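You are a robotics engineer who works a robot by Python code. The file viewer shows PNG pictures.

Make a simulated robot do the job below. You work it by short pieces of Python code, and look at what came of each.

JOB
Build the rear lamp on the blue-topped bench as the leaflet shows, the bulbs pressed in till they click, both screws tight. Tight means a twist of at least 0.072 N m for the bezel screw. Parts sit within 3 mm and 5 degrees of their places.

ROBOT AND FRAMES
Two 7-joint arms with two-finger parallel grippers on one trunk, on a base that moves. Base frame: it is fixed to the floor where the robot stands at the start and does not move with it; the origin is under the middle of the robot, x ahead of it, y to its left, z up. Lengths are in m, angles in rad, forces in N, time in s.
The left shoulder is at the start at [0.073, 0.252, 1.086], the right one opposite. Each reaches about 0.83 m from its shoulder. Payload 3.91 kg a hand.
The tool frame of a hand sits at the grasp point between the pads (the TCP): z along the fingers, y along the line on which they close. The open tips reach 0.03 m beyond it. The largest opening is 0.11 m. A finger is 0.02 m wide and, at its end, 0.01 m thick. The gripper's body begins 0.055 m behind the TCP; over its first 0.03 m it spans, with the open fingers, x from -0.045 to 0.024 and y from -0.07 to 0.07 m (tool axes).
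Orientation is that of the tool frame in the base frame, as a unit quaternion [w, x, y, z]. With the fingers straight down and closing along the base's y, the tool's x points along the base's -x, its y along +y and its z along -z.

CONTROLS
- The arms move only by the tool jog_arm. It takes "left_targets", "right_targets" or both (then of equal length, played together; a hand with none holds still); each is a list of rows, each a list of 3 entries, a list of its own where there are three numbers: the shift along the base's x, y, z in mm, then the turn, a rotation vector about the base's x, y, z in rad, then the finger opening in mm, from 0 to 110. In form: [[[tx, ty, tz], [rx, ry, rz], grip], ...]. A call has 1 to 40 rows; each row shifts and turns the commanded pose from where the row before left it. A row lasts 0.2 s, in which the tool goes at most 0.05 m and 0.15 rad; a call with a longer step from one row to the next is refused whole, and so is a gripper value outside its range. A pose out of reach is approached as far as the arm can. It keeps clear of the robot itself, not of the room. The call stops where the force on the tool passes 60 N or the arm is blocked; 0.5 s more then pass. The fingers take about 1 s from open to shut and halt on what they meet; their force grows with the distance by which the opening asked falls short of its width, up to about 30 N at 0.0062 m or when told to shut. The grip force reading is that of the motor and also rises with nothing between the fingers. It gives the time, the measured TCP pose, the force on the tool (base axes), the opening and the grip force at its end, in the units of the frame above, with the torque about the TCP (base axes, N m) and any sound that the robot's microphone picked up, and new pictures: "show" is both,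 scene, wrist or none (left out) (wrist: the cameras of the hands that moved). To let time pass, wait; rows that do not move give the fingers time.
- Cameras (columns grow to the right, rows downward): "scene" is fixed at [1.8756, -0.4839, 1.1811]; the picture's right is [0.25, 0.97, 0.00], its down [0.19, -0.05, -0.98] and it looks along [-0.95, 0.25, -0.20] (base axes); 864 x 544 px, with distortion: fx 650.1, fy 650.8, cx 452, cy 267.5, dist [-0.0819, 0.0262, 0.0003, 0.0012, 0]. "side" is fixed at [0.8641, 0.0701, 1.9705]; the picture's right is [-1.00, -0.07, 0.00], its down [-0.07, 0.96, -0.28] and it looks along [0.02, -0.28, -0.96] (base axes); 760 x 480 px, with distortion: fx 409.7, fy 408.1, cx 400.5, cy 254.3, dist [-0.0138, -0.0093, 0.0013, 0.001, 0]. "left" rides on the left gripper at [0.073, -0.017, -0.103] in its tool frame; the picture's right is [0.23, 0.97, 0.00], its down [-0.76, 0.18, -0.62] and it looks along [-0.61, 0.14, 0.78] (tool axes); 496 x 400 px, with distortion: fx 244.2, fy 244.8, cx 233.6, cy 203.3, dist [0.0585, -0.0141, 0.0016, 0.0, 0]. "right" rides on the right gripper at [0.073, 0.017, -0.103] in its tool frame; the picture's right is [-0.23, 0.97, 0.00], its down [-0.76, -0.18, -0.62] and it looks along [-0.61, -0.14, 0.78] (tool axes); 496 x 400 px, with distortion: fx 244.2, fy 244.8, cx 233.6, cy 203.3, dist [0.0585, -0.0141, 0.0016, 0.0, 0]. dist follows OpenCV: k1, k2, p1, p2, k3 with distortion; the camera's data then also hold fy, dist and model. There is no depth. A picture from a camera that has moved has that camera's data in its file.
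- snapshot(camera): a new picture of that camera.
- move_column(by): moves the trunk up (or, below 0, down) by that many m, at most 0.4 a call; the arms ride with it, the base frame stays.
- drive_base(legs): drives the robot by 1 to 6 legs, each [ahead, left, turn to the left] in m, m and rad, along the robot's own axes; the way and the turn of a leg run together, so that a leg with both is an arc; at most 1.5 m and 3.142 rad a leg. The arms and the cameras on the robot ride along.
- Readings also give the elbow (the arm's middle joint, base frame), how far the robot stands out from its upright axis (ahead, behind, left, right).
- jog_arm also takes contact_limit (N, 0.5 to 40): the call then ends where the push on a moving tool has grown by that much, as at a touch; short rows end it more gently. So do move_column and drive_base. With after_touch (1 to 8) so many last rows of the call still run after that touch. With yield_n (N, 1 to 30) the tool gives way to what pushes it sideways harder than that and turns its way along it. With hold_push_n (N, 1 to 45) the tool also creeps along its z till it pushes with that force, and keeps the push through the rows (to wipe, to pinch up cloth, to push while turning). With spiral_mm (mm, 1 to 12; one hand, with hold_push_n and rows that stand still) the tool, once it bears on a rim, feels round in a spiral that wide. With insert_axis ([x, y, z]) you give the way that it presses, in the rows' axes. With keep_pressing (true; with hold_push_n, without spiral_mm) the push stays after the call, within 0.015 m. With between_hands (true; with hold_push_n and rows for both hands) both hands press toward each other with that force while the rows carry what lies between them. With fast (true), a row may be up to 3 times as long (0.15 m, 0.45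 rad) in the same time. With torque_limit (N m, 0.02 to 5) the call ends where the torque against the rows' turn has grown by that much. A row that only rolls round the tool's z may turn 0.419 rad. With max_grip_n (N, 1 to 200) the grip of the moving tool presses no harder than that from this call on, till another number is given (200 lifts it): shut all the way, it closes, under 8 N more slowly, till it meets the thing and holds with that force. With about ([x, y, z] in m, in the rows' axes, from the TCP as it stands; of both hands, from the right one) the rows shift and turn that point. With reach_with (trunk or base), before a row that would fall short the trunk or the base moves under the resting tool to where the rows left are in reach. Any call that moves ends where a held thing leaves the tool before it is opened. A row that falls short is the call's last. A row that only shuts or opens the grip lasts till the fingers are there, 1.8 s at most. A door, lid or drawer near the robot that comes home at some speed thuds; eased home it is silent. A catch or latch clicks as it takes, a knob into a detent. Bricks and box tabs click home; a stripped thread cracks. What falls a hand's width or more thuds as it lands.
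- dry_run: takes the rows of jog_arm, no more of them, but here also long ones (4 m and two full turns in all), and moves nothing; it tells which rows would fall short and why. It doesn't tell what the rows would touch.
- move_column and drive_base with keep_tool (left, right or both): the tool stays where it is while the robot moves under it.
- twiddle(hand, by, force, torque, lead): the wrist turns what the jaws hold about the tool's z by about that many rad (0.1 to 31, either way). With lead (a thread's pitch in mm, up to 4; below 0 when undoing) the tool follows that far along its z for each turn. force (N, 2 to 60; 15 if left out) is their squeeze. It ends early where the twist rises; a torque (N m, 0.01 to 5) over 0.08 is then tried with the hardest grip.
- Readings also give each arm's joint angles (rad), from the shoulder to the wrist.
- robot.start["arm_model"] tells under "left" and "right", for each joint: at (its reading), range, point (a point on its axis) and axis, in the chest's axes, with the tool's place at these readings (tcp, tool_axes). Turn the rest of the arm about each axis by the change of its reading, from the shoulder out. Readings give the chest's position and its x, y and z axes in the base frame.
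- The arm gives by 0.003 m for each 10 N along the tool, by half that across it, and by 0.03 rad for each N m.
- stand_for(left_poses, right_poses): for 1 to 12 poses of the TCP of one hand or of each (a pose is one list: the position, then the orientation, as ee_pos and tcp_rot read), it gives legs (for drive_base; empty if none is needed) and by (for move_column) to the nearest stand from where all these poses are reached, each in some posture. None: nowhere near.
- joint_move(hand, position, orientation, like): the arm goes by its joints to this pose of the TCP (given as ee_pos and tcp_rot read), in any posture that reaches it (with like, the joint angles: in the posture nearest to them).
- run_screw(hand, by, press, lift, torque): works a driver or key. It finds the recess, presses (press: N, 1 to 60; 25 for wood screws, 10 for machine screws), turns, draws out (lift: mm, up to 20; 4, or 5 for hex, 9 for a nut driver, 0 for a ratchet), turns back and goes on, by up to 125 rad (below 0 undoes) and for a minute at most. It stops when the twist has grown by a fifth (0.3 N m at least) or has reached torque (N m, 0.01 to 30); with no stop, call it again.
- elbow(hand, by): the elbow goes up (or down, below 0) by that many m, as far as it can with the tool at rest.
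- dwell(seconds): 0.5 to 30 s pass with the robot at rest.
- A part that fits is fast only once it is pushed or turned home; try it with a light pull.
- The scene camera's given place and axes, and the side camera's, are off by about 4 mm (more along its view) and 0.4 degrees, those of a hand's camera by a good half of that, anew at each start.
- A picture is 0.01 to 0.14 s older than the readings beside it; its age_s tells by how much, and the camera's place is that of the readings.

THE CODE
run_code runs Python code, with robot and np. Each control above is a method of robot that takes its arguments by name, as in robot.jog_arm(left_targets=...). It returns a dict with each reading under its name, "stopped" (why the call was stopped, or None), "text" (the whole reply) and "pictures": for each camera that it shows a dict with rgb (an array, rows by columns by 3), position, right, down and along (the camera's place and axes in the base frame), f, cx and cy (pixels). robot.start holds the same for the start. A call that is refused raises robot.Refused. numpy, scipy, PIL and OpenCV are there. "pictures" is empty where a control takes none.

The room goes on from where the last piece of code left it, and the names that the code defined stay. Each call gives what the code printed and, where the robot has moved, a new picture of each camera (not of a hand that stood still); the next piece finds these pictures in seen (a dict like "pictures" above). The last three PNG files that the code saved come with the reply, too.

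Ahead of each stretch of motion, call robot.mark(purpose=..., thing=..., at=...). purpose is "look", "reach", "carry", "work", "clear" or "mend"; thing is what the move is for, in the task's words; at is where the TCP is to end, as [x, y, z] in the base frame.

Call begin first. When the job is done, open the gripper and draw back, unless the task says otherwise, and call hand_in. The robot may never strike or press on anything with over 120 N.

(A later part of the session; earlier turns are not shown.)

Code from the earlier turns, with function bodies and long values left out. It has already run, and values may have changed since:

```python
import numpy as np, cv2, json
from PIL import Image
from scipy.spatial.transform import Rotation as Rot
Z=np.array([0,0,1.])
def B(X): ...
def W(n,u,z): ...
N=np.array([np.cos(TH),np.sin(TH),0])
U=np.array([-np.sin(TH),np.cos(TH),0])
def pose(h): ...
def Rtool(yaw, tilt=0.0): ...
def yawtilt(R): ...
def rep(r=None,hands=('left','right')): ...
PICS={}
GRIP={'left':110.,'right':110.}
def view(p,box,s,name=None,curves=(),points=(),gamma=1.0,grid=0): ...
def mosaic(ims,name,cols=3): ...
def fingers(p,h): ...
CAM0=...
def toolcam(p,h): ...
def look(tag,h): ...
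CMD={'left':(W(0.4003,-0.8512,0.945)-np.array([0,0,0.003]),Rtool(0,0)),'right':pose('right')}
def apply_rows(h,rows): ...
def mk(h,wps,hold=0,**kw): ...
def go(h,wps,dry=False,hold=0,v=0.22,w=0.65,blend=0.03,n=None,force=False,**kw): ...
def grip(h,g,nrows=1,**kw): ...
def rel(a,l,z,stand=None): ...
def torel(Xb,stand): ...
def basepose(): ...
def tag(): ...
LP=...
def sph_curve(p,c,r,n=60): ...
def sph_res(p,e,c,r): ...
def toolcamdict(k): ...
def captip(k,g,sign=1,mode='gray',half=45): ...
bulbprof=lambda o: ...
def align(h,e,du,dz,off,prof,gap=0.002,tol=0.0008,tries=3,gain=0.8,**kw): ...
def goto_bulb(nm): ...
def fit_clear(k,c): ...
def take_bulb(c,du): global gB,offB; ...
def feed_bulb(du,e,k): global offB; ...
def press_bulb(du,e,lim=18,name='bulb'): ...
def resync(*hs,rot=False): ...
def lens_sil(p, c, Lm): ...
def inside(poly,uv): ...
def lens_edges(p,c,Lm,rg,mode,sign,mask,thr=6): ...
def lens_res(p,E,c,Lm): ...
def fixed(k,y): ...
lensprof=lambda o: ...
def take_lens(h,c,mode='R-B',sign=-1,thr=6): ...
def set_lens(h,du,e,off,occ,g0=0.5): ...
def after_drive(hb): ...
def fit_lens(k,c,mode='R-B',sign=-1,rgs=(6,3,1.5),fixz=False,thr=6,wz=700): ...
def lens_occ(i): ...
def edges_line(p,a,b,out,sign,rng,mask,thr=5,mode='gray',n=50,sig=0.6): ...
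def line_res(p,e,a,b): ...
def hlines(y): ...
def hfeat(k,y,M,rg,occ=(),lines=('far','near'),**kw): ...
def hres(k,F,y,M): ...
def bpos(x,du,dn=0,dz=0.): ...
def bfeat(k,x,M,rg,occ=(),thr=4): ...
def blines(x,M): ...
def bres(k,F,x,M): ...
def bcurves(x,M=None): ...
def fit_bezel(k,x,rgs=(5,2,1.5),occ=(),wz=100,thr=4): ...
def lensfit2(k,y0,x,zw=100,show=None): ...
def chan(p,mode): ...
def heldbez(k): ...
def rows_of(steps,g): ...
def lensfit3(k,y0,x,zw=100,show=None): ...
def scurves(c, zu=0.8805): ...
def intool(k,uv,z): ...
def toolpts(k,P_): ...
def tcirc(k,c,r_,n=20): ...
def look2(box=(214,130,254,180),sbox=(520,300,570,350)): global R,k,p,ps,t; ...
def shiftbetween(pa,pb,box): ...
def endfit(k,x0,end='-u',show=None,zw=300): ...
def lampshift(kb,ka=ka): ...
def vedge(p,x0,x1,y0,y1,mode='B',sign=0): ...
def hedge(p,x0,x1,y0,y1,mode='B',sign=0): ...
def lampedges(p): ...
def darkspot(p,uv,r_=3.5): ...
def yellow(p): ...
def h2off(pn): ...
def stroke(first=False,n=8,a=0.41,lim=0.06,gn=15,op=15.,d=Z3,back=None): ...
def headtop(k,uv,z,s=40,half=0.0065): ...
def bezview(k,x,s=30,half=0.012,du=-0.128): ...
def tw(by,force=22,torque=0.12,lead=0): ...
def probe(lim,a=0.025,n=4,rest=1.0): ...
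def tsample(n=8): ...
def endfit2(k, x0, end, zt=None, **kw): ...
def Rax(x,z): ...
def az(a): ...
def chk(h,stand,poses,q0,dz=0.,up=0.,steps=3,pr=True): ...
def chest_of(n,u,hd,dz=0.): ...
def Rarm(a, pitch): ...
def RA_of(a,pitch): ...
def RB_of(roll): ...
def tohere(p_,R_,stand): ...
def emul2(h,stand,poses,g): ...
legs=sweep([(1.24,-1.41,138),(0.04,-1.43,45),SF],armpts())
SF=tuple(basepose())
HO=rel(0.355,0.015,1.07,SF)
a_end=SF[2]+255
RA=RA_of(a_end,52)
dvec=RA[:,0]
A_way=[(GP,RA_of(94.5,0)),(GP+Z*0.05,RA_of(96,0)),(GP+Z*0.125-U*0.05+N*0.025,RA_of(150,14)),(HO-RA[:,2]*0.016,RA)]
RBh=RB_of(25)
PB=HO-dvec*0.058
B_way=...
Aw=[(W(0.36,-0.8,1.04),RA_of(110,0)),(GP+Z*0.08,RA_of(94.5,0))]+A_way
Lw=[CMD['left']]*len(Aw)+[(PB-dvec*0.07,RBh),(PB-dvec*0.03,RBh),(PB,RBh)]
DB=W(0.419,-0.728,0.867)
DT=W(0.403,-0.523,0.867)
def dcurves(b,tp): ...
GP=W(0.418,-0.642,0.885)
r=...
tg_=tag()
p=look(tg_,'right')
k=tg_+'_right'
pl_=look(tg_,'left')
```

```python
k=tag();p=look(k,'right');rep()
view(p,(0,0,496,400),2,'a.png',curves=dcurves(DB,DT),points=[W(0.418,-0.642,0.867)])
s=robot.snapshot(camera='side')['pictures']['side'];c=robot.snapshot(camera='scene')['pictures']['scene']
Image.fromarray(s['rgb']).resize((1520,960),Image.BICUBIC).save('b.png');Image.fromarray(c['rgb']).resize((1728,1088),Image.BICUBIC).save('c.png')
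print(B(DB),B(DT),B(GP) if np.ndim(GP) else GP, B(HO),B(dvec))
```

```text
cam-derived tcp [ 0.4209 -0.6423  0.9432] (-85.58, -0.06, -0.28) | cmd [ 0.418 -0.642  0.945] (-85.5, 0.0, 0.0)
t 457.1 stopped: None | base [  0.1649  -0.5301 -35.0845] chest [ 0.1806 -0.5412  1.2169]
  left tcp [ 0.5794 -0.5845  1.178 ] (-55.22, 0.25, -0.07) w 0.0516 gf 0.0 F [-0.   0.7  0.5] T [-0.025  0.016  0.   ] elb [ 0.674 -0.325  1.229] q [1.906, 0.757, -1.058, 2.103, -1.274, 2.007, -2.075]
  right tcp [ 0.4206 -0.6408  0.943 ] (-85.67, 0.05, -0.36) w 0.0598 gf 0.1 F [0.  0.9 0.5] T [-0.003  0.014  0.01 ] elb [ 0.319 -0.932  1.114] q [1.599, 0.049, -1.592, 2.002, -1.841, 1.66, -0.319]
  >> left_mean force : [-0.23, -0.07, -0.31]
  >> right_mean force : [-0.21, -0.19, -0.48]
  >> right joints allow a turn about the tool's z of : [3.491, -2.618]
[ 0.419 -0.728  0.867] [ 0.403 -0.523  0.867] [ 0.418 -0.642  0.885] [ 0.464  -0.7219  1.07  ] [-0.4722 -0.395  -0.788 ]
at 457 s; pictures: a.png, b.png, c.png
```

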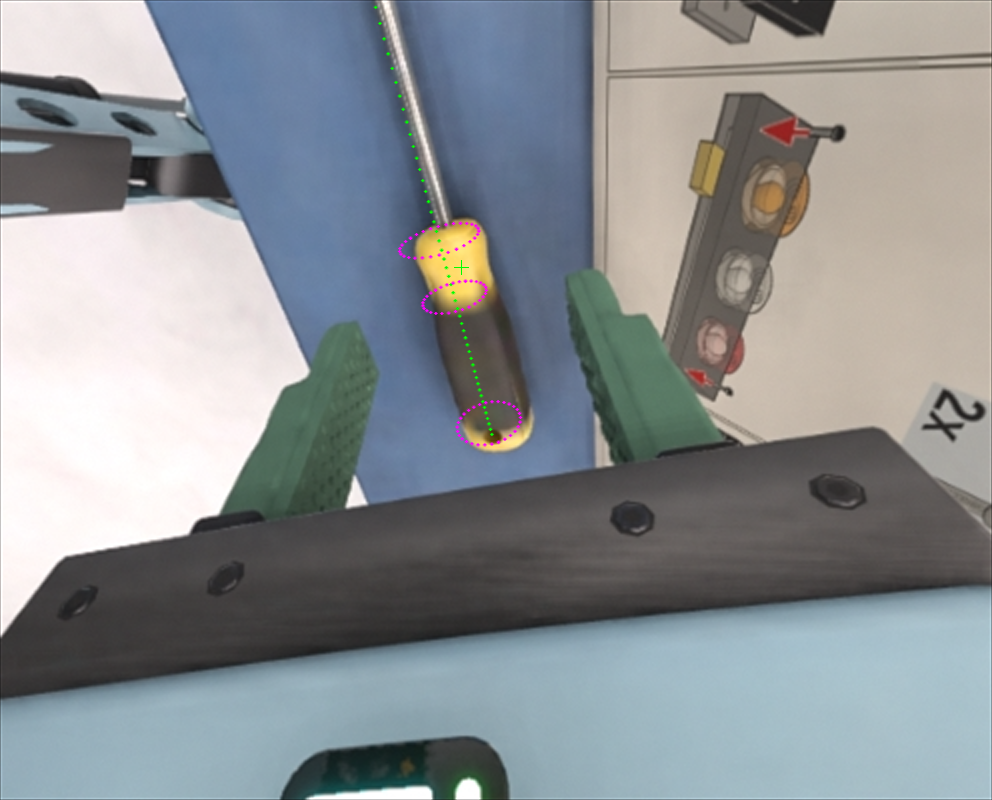

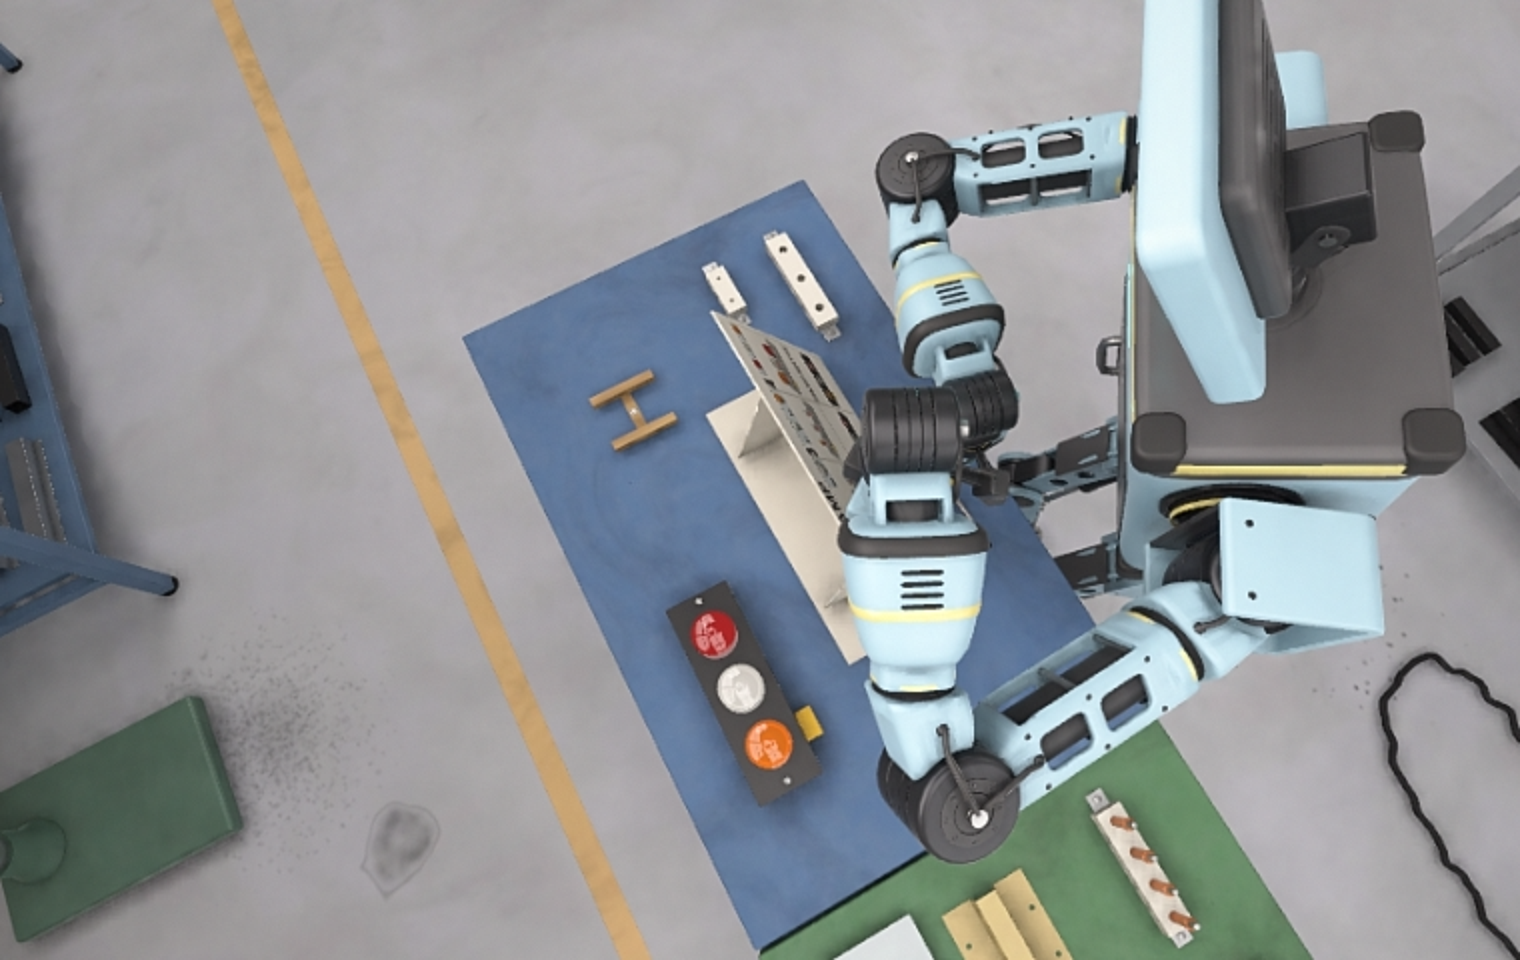

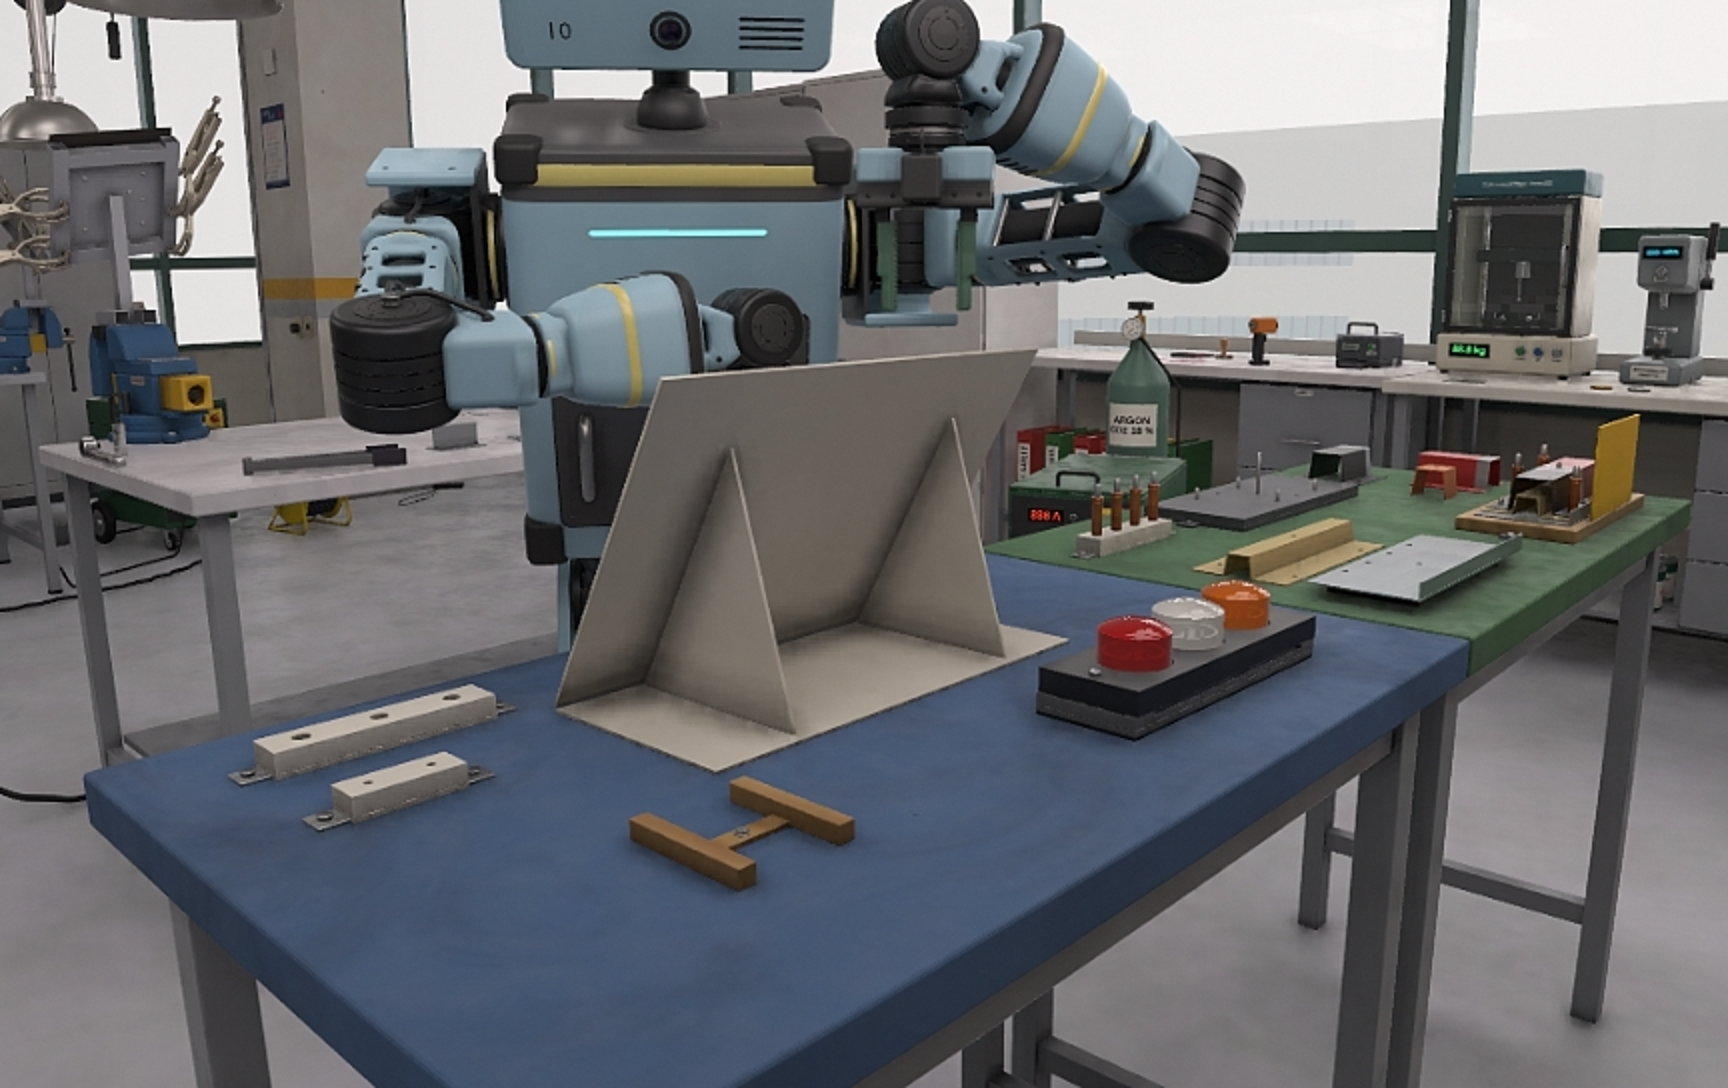

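```python
robot.mark(purpose='reach',thing='screwdriver',at=[float(v) for v in W(0.416,-0.642,0.885)])
r=go('right',[(W(0.4150,-0.642,0.887),RA_of(94.8,0),52)],v=0.1,hold=2)
k=tag();p=look(k,'right')
DB2,DT2=W(0.4235,-0.731,0.867),W(0.405,-0.524,0.867)
view(p,(0,0,496,400),2,'a.png',curves=dcurves(DB2,DT2))
```

```text
t 458.6 stopped: None | base [  0.1649  -0.5301 -35.0845] chest [ 0.1806 -0.5413  1.2169]
  right tcp [ 0.4171 -0.6439  0.8867] (-85.16, 0.1, -0.21) w 0.0517 gf 0.1 F [-0.4  0.4  0.3] T [0.028 0.006 0.   ] elb [ 0.31  -0.93   1.086] q [1.52, 0.065, -1.696, 1.957, -1.958, 1.576, -0.356]
  >> left_mean force : [-0.38, -0.08, 0.04]
  >> right_mean force : [0.31, -0.19, -0.35]
  >> right joints allow a turn about the tool's z of : [3.665, -2.793]
   cam-derived tcp [ 0.417  -0.6427  0.8876] (-85.17, -0.05, -0.38) | cmd [ 0.415 -0.642  0.887] (-85.2, 0.0, 0.0)
at 459 s; pictures: scene, right, side, a.png
```

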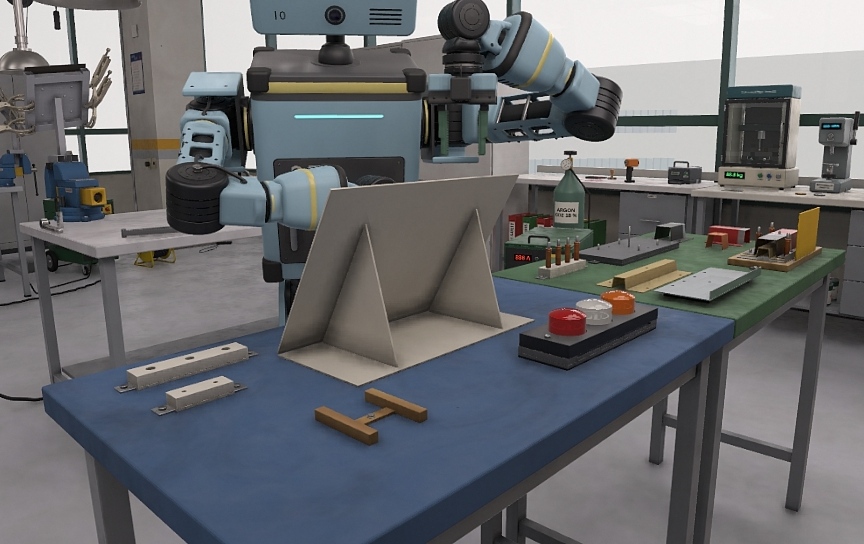

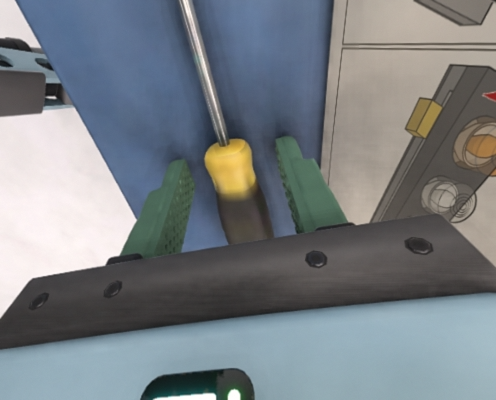

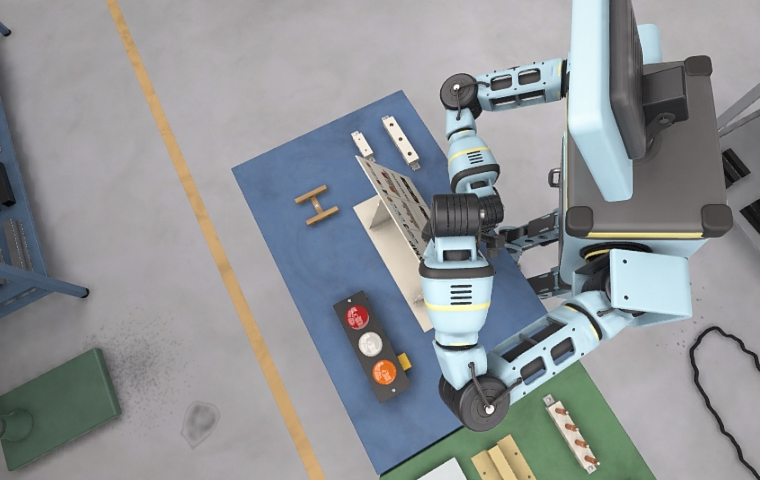

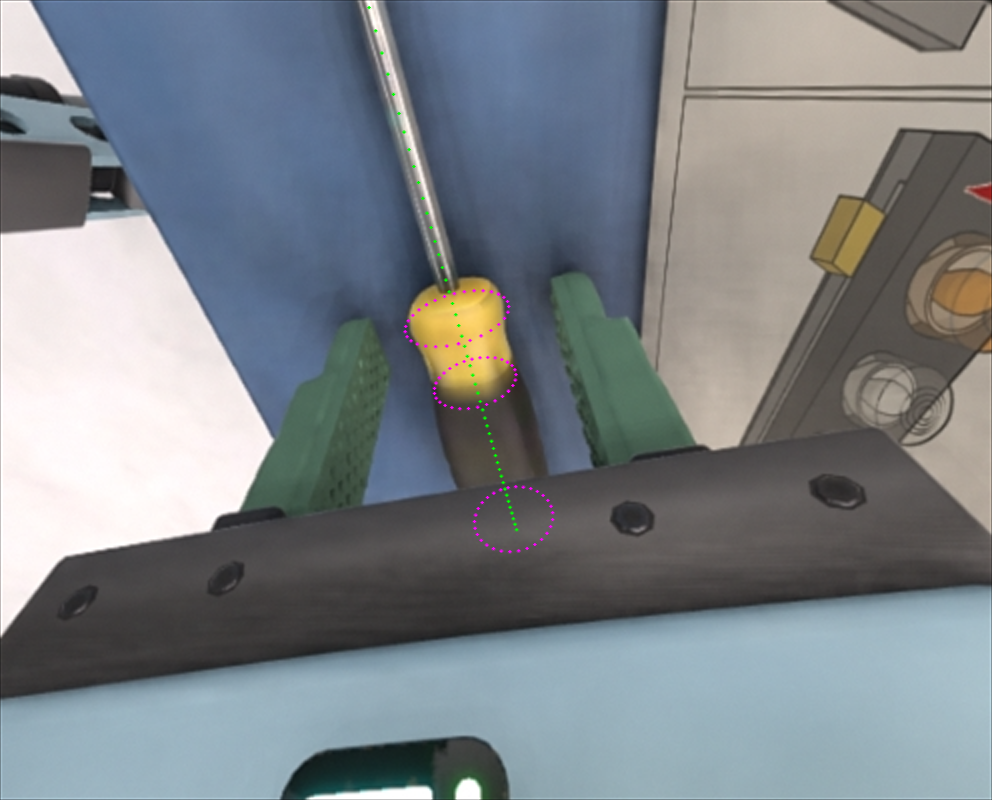

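```python
K_d1=k+'_right'
r=grip('right',0,max_grip_n=200)
k=tag();p=look(k,'right');K_d2=k+'_right'
view(p,(100,0,400,300),3.3,'a.png',curves=dcurves(DB2,DT2))
GPact=pose('right');GPcmd=(CMD['right'][0].copy(),CMD['right'][1].copy())
```

```text
t 459.4 stopped: None | base [  0.1649  -0.5301 -35.0845] chest [ 0.1805 -0.5412  1.2169]
  right tcp [ 0.417  -0.644   0.8869] (-85.16, 0.1, -0.21) w 0.0263 gf 29.6 F [ 0.6  0.1 -0.3] T [-0.011  0.019  0.02 ] elb [ 0.31  -0.93   1.086] q [1.522, 0.065, -1.696, 1.957, -1.958, 1.576, -0.356]
  >> left_mean force : [-0.16, 0.14, 0.27]
  >> right_mean force : [-0.23, -0.27, 0.04]
  >> right joints allow a turn about the tool's z of : [3.665, -2.793]
   cam-derived tcp [ 0.4169 -0.6428  0.8877] (-85.17, -0.06, -0.4) | cmd [ 0.415 -0.642  0.887] (-85.2, 0.0, 0.0)
at 459 s; pictures: scene, right, side, a.png
```

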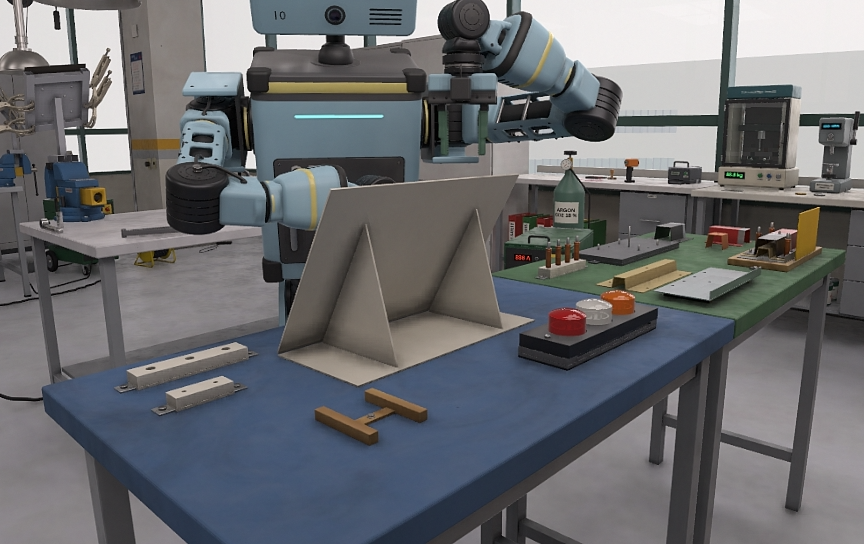

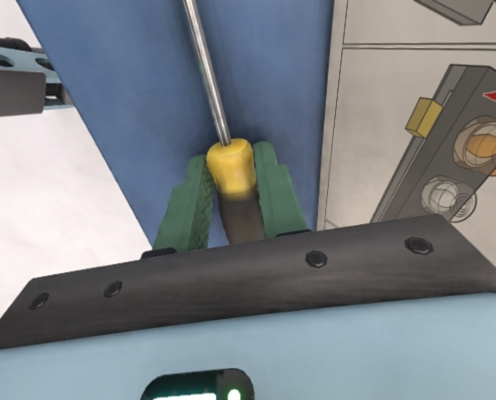

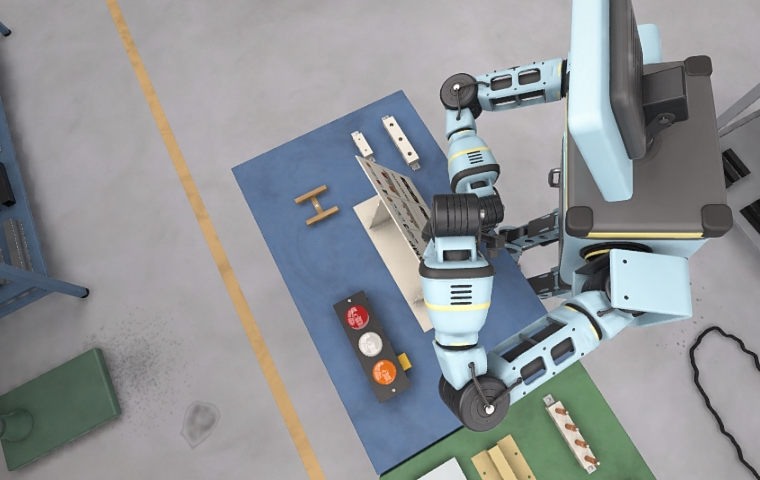

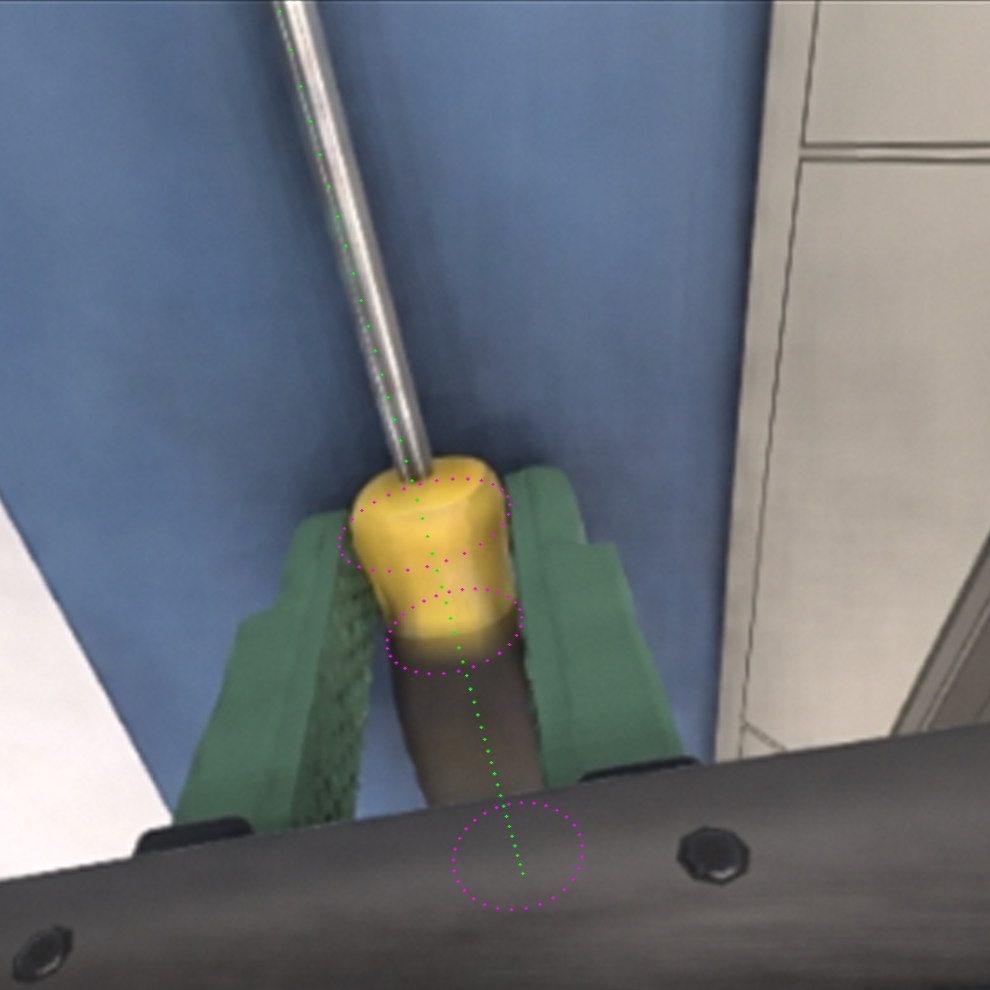

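```python
print([(B(a),yawtilt(b)) for a,b in A_way])
print([(B(a),yawtilt(b)) for a,b in B_way])
g0=CMD['right'][0]
wr=[(g0+0.05*Z,None,None),(g0+0.125*Z-0.05*U+0.025*N,RA_of(150,14),None),(HO-RA[:,2]*0.019,RA,None)]
wl=[(PB-dvec*0.085,RBh,56)]
n=max(len(mk('left',wl)),len(mk('right',wr)))
rl=mk('left',wl,n=n);rr=mk('right',wr,n=n)
def traj(h,rows):
    p_,R_=CMD[h];o=[]
    for d,w,g in rows:
        p_=p_+np.array(d)/1000;R_=Rot.from_rotvec(w).as_matrix()@R_;o.append((p_,R_,g))
    return o
def handpts(p_,R_,g,h):
    P_=[[x,s*(g/2000+y),z] for x in(-.01,.01) for s in(-1,1) for y in(0,0.012) for z in np.linspace(-0.055,0.03,8)]
    P_+=[[x,y,z] for x in np.linspace(-0.045,0.03,4) for y in np.linspace(-.07,.07,7) for z in np.linspace(-0.14,-0.055,4)]
    c=CAM0[h][0];P_+=[list(c+np.array([a,b,cc])) for a in(-.02,.02) for b in(-.025,.025) for cc in(-.03,.01)]
    return p_+np.array(P_)@R_.T
from scipy.spatial.distance import cdist
for (pl,Rl,gl),(pr_,Rr,gr) in zip(traj('left',rl),traj('right',rr)):
    L_=handpts(pl,Rl,gl,'left');R_=handpts(pr_,Rr,27,'right');D_=pr_+np.array([[x,0,0.019] for x in np.linspace(-0.088,0.118,30)])@Rr.T
    LB=np.array([B(x) for x in L_]);RBp=np.array([B(x) for x in R_]);DBp=np.array([B(x) for x in D_])
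    print(B(pl),B(pr_),'L-R %.3f L-drv %.3f | L-leaf %.3f R-leaf %.3f drv-leaf %.3f tip'%(cdist(L_,R_).min(),cdist(L_,D_).min(),cdist(LB,LP).min(),cdist(RBp,LP).min(),cdist(DBp,LP).min()),DBp[-1].round(3),np.round(torel(DBp[-1],SF),3))
print(robot.dry_run(left_targets=rl,right_targets=rr)['text'])
```

```text
[(array([ 0.413, -0.64 ,  0.885]), (-85.5, 0.0, 0.0)), (array([ 0.413, -0.64 ,  0.935]), (-84.0, 0.0, 0.0)), (array([ 0.438, -0.69 ,  1.01 ]), (-30.0, 14.0, 0.0)), (array([ 0.4544, -0.73  ,  1.0799]), (39.92, 52.0, 0.0))]
[(array([ 0.4914, -0.699 ,  1.1157]), (-80.7, 21.7, -33.92)), (array([ 0.5245, -0.6713,  1.1709]), (-80.7, 21.7, -33.92)), (array([ 0.53, -0.58,  1.22]), (-35.08, 0.0, 0.0)), (array([ 0.56, -0.44,  1.22]), (4.92, 0.0, 0.0)), (array([ 0.68, -0.39,  1.16]), (44.92, 0.0, 0.0)), (array([ 0.803, -0.39 ,  1.068]), (89.92, 0.0, 0.0)), (array([ 0.8 , -0.52,  1.12]), (89.92, 0.0, 0.0)), (array([ 0.799, -0.646,  1.066]), (89.92, 0.0, 0.0))]
[ 0.5768 -0.586   1.1783] [ 0.415  -0.642   0.9044] L-R 0.119 L-drv 0.293 | L-leaf 0.034 R-leaf 0.036 drv-leaf 0.058 tip [ 0.405 -0.524  0.885] [0.193 0.143]
[ 0.5748 -0.5895  1.1785] [ 0.4158 -0.6435  0.9335] L-R 0.094 L-drv 0.266 | L-leaf 0.034 R-leaf 0.050 drv-leaf 0.071 tip [ 0.404 -0.526  0.914] [0.194 0.141]
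[ 0.5724 -0.5937  1.1788] [ 0.4186 -0.6491  0.9477] L-R 0.083 L-drv 0.254 | L-leaf 0.035 R-leaf 0.054 drv-leaf 0.068 tip [ 0.393 -0.535  0.925] [0.189 0.128]
[ 0.5701 -0.5979  1.179 ] [ 0.4218 -0.6556  0.9574] L-R 0.074 L-drv 0.244 | L-leaf 0.036 R-leaf 0.056 drv-leaf 0.062 tip [ 0.383 -0.546  0.931] [0.187 0.112]
[ 0.5677 -0.602   1.1792] [ 0.4251 -0.6621  0.9672] L-R 0.064 L-drv 0.233 | L-leaf 0.037 R-leaf 0.057 drv-leaf 0.057 tip [ 0.373 -0.559  0.937] [0.187 0.096]
[ 0.5653 -0.6062  1.1794] [ 0.4283 -0.6686  0.9769] L-R 0.052 L-drv 0.220 | L-leaf 0.038 R-leaf 0.060 drv-leaf 0.052 tip [ 0.365 -0.573  0.943] [0.188 0.08 ]
[ 0.563  -0.6103  1.1797] [ 0.4315 -0.6751  0.9866] L-R 0.042 L-drv 0.206 | L-leaf 0.040 R-leaf 0.063 drv-leaf 0.048 tip [ 0.357 -0.589  0.949] [0.192 0.062]
[ 0.5606 -0.6145  1.1799] [ 0.4348 -0.6816  0.9963] L-R 0.033 L-drv 0.193 | L-leaf 0.042 R-leaf 0.065 drv-leaf 0.045 tip [ 0.351 -0.607  0.955] [0.197 0.045]
[ 0.5582 -0.6186  1.1801] [ 0.438  -0.688   1.0061] L-R 0.029 L-drv 0.179 | L-leaf 0.044 R-leaf 0.068 drv-leaf 0.043 tip [ 0.347 -0.625  0.961] [0.204 0.027]
[ 0.5559 -0.6228  1.1804] [ 0.4404 -0.6933  1.0144] L-R 0.033 L-drv 0.166 | L-leaf 0.047 R-leaf 0.071 drv-leaf 0.042 tip [ 0.344 -0.642  0.965] [0.211 0.011]
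[ 0.5535 -0.627   1.1806] [ 0.4416 -0.6972  1.0211] L-R 0.041 L-drv 0.152 | L-leaf 0.049 R-leaf 0.075 drv-leaf 0.044 tip [ 0.344 -0.657  0.966] [ 0.219 -0.001]
[ 0.5511 -0.6311  1.1808] [ 0.4428 -0.7009  1.0277] L-R 0.049 L-drv 0.138 | L-leaf 0.052 R-leaf 0.078 drv-leaf 0.047 tip [ 0.345 -0.671  0.966] [ 0.228 -0.012]
[ 0.5487 -0.6353  1.181 ] [ 0.444  -0.7046  1.0342] L-R 0.056 L-drv 0.122 | L-leaf 0.054 R-leaf 0.083 drv-leaf 0.052 tip [ 0.348 -0.685  0.966] [ 0.239 -0.022]
[ 0.5464 -0.6394  1.1813] [ 0.4452 -0.7083  1.0408] L-R 0.060 L-drv 0.106 | L-leaf 0.057 R-leaf 0.086 drv-leaf 0.057 tip [ 0.352 -0.699  0.967] [ 0.25 -0.03]
[ 0.544  -0.6436  1.1815] [ 0.4464 -0.712   1.0473] L-R 0.066 L-drv 0.090 | L-leaf 0.060 R-leaf 0.085 drv-leaf 0.064 tip [ 0.358 -0.712  0.967] [ 0.262 -0.038]
[ 0.5416 -0.6477  1.1817] [ 0.4475 -0.7157  1.0539] L-R 0.069 L-drv 0.074 | L-leaf 0.062 R-leaf 0.085 drv-leaf 0.072 tip [ 0.365 -0.725  0.968] [ 0.275 -0.044]
[ 0.5393 -0.6519  1.1819] [ 0.4487 -0.7194  1.0604] L-R 0.071 L-drv 0.061 | L-leaf 0.065 R-leaf 0.086 drv-leaf 0.081 tip [ 0.373 -0.737  0.969] [ 0.289 -0.049]
[ 0.5369 -0.6561  1.1822] [ 0.4499 -0.7232  1.067 ] L-R 0.074 L-drv 0.049 | L-leaf 0.068 R-leaf 0.088 drv-leaf 0.091 tip [ 0.383 -0.748  0.971] [ 0.303 -0.053]
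[ 0.5345 -0.6602  1.1824] [ 0.4511 -0.7269  1.0735] L-R 0.076 L-drv 0.041 | L-leaf 0.069 R-leaf 0.090 drv-leaf 0.102 tip [ 0.394 -0.758  0.973] [ 0.318 -0.055]
[ 0.5325 -0.6637  1.1826] [ 0.4521 -0.73    1.0791] L-R 0.077 L-drv 0.039 | L-leaf 0.067 R-leaf 0.092 drv-leaf 0.111 tip [ 0.403 -0.765  0.976] [ 0.33  -0.055]
[ 0.5316 -0.6654  1.1827] [ 0.4525 -0.7315  1.0817] L-R 0.076 L-drv 0.039 | L-leaf 0.066 R-leaf 0.093 drv-leaf 0.116 tip [ 0.408 -0.769  0.977] [ 0.336 -0.055]
every row is in reach
at 459 s; pictures: scene, side
```

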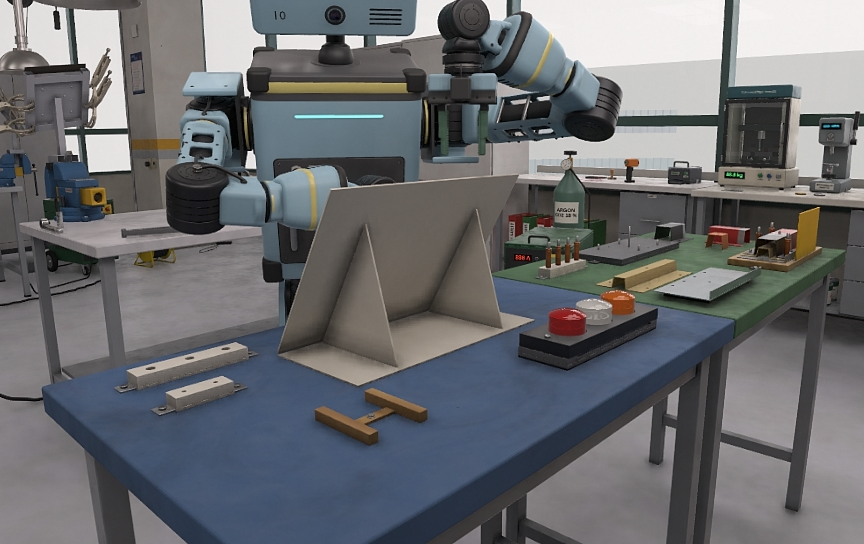

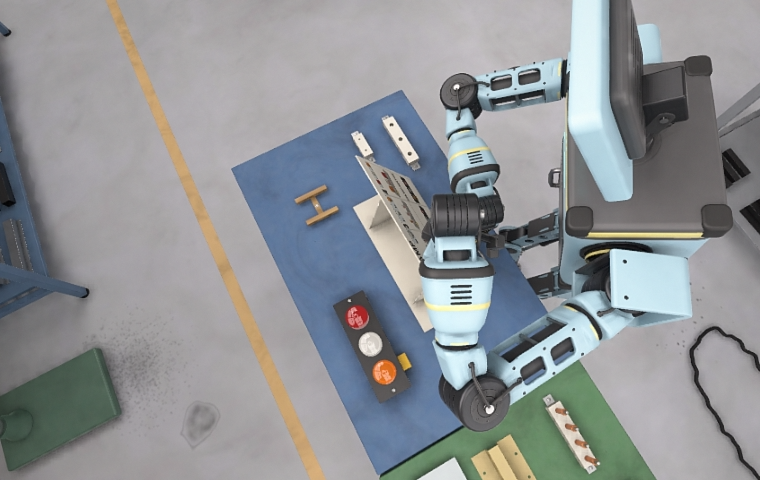

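```python
robot.mark(purpose='carry',thing='screwdriver (to the left hand)',at=[float(v) for v in HO-RA[:,2]*0.019])
GRIP['right']=0.
tips=np.array([pr_+Rr@np.array([0.118,0,0.019]) for pr_,Rr,_ in traj('right',rr)])
view(s,(440,120,640,320),5,'b.png',curves=[tips])
r=go('right',[(g0+0.05*Z,None,None)],v=0.15)
k=tag();p=look(k,'right');K_d3=k+'_right'
mosaic([view(PICS[K_d2],(140,0,340,260),3),view(p,(140,0,340,260),3)],'a.png')
```

```text
t 460.6 stopped: None | base [  0.1649  -0.5301 -35.0845] chest [ 0.1806 -0.5413  1.2169]
  right tcp [ 0.4159 -0.6432  0.9361] (-85.16, 0.1, -0.21) w 0.0263 gf 29.9 F [ 0.5  0.3 -1. ] T [-0.002 -0.022 -0.02 ] elb [ 0.316 -0.935  1.112] q [1.588, 0.059, -1.611, 2.014, -1.859, 1.648, -0.321]
  >> right joints allow a turn about the tool's z of : [3.491, -2.618]
   cam-derived tcp [ 0.4154 -0.6424  0.9358] (-85.16, -0.1, -0.29) | cmd [ 0.415 -0.642  0.937] (-85.2, 0.0, 0.0)
at 461 s; pictures: scene, right, side, b.png, a.png
```

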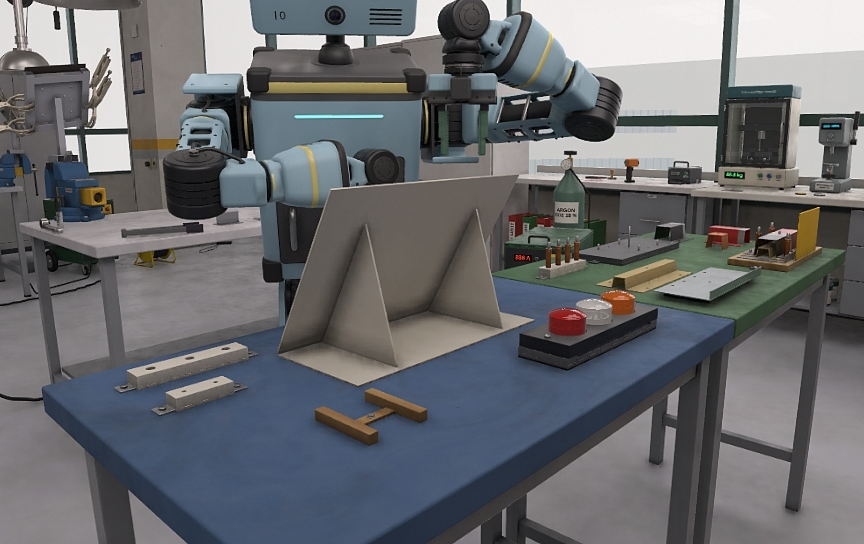

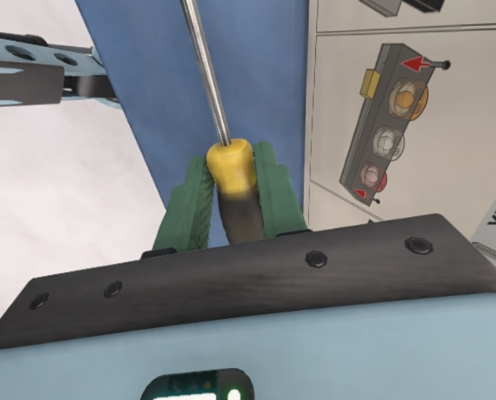

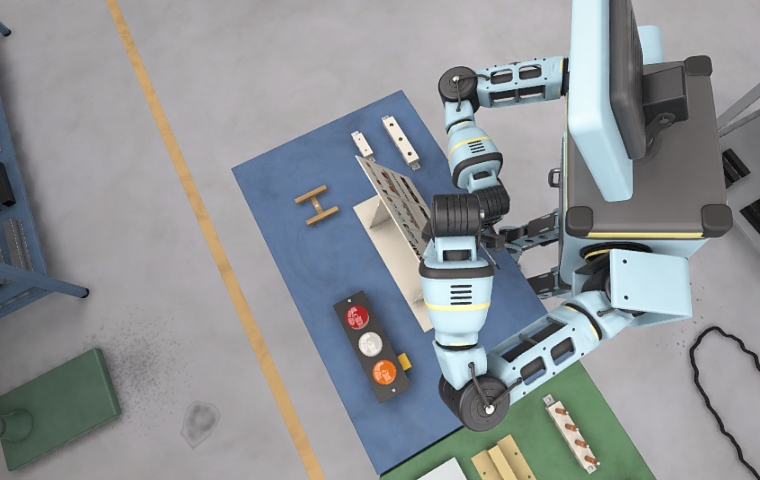

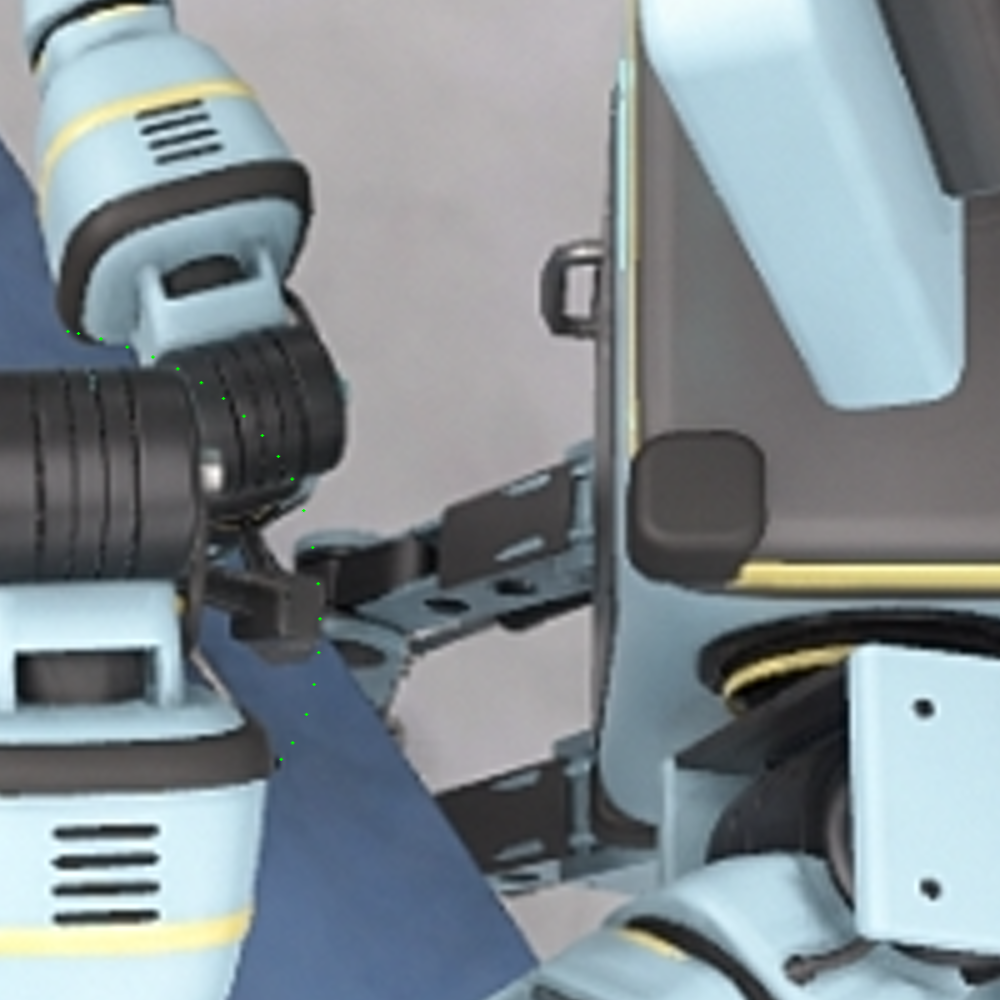

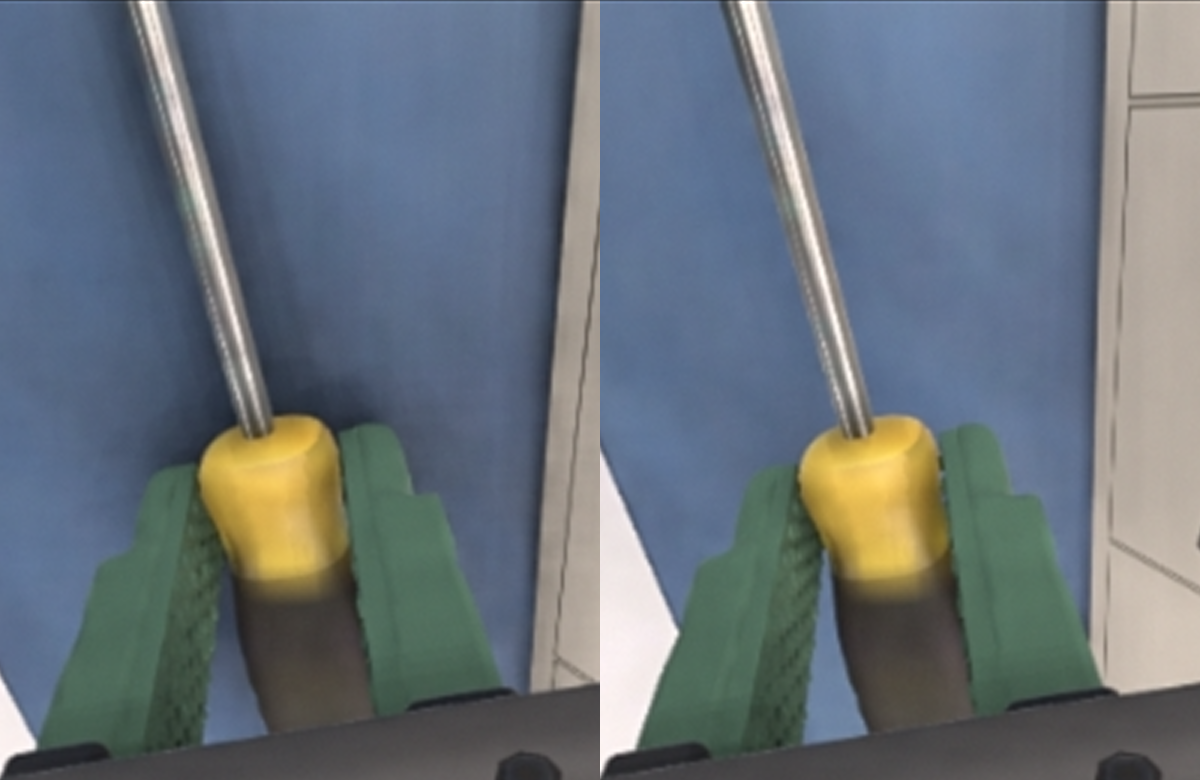

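```python
wr=[(g0+0.125*Z-0.05*U+0.025*N,RA_of(150,14),None),(HO-RA[:,2]*0.019,RA,None)]
rr=mk('right',wr);rl=mk('left',[(PB-dvec*0.085,RBh,56)],n=11,w=0.5)
print(len(rr),len(rl))
nn=len(rr)+3
rl=[[[0,0,0],[0,0,0],GRIP['left']]]*(nn-len(rl))+rl
rr=rr+[[[0,0,0],[0,0,0],0.]]*3
rl=rl+[[[0,0,0],[0,0,0],56.]]*2;rr=rr+[[[0,0,0],[0,0,0],0.]]*2
for (pl,Rl,gl),(pr_,Rr,gr) in zip(traj('left',rl),traj('right',rr)):
    L_=handpts(pl,Rl,gl,'left');R_=handpts(pr_,Rr,27,'right');D_=pr_+np.array([[x,0,0.019] for x in np.linspace(-0.088,0.118,30)])@Rr.T
    print('%.3f/%.3f'%(cdist(L_,R_).min(),cdist(L_,D_).min()),end=' ')
d=robot.dry_run(left_targets=rl,right_targets=rr)['text'];print(d)
assert 'every row is in reach' in d
r=robot.jog_arm(left_targets=rl,right_targets=rr);apply_rows('left',rl);apply_rows('right',rr);rep(r)
k=tag();pL=look(k,'left');pR=look(k,'right');K_h0=k
tR,RR_=toolcam(pR,'right')
bt=tR+RR_@np.array([-0.088,0,0.02]);tp=tR+RR_@np.array([0.119,0,0.02])
view(pL,(0,0,496,400),2,'a.png',curves=dcurves(bt,tp))
view(pR,(0,0,496,400),2,'b.png',curves=dcurves(bt,tp))
```

```text
20 11
0.091/0.261 0.087/0.255 0.081/0.247 0.077/0.238 0.071/0.227 0.067/0.215 0.066/0.204 0.068/0.191 0.072/0.179 0.081/0.166 0.088/0.153 0.094/0.141 0.097/0.126 0.098/0.110 0.099/0.093 0.101/0.078 0.104/0.064 0.103/0.051 0.099/0.041 0.093/0.034 0.085/0.034 0.079/0.037 0.076/0.039 0.076/0.039 0.076/0.039 every row is in reach
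t 465.9 stopped: None | base [  0.1649  -0.5301 -35.0845] chest [ 0.1794 -0.5413  1.2167]
  left tcp [ 0.5314 -0.6663  1.1832] (-80.72, 21.59, -33.97) w 0.0561 gf 0.1 F [-0.8 -0.7 -0.7] T [-0.028  0.03   0.01 ] elb [ 0.672 -0.324  1.186] q [1.73, 0.757, -0.981, 2.019, -1.114, 1.48, -2.512]
  right tcp [ 0.453  -0.7335  1.0822] (39.63, 52.24, 0.08) w 0.0263 gf 30.0 F [-0.1 -0.  -1.7] T [-0.017  0.011  0.02 ] elb [ 0.154 -1.076  1.206] q [1.873, 0.73, -1.606, 2.372, -2.018, 0.707, -2.611]
  >> left_mean force : [-0.42, -0.01, -0.33]
  >> right_mean force : [0.17, 0.04, -0.99]
  >> left joints allow a turn about the tool's z of : [0.524, -6.283]
  >> right joints allow a turn about the tool's z of : [6.283, -1.396]
   cam-derived tcp [ 0.5312 -0.6668  1.1834] (-80.99, 21.61, -33.94) | cmd [ 0.5316 -0.6654  1.1827] (-80.7, 21.7, -33.92)
   cam-derived tcp [ 0.4533 -0.7321  1.0821] (39.73, 52.13, 0.03) | cmd [ 0.4525 -0.7315  1.0817] (39.92, 52.0, 0.0)
at 466 s; pictures: scene, right, left, side, a.png, b.png
```

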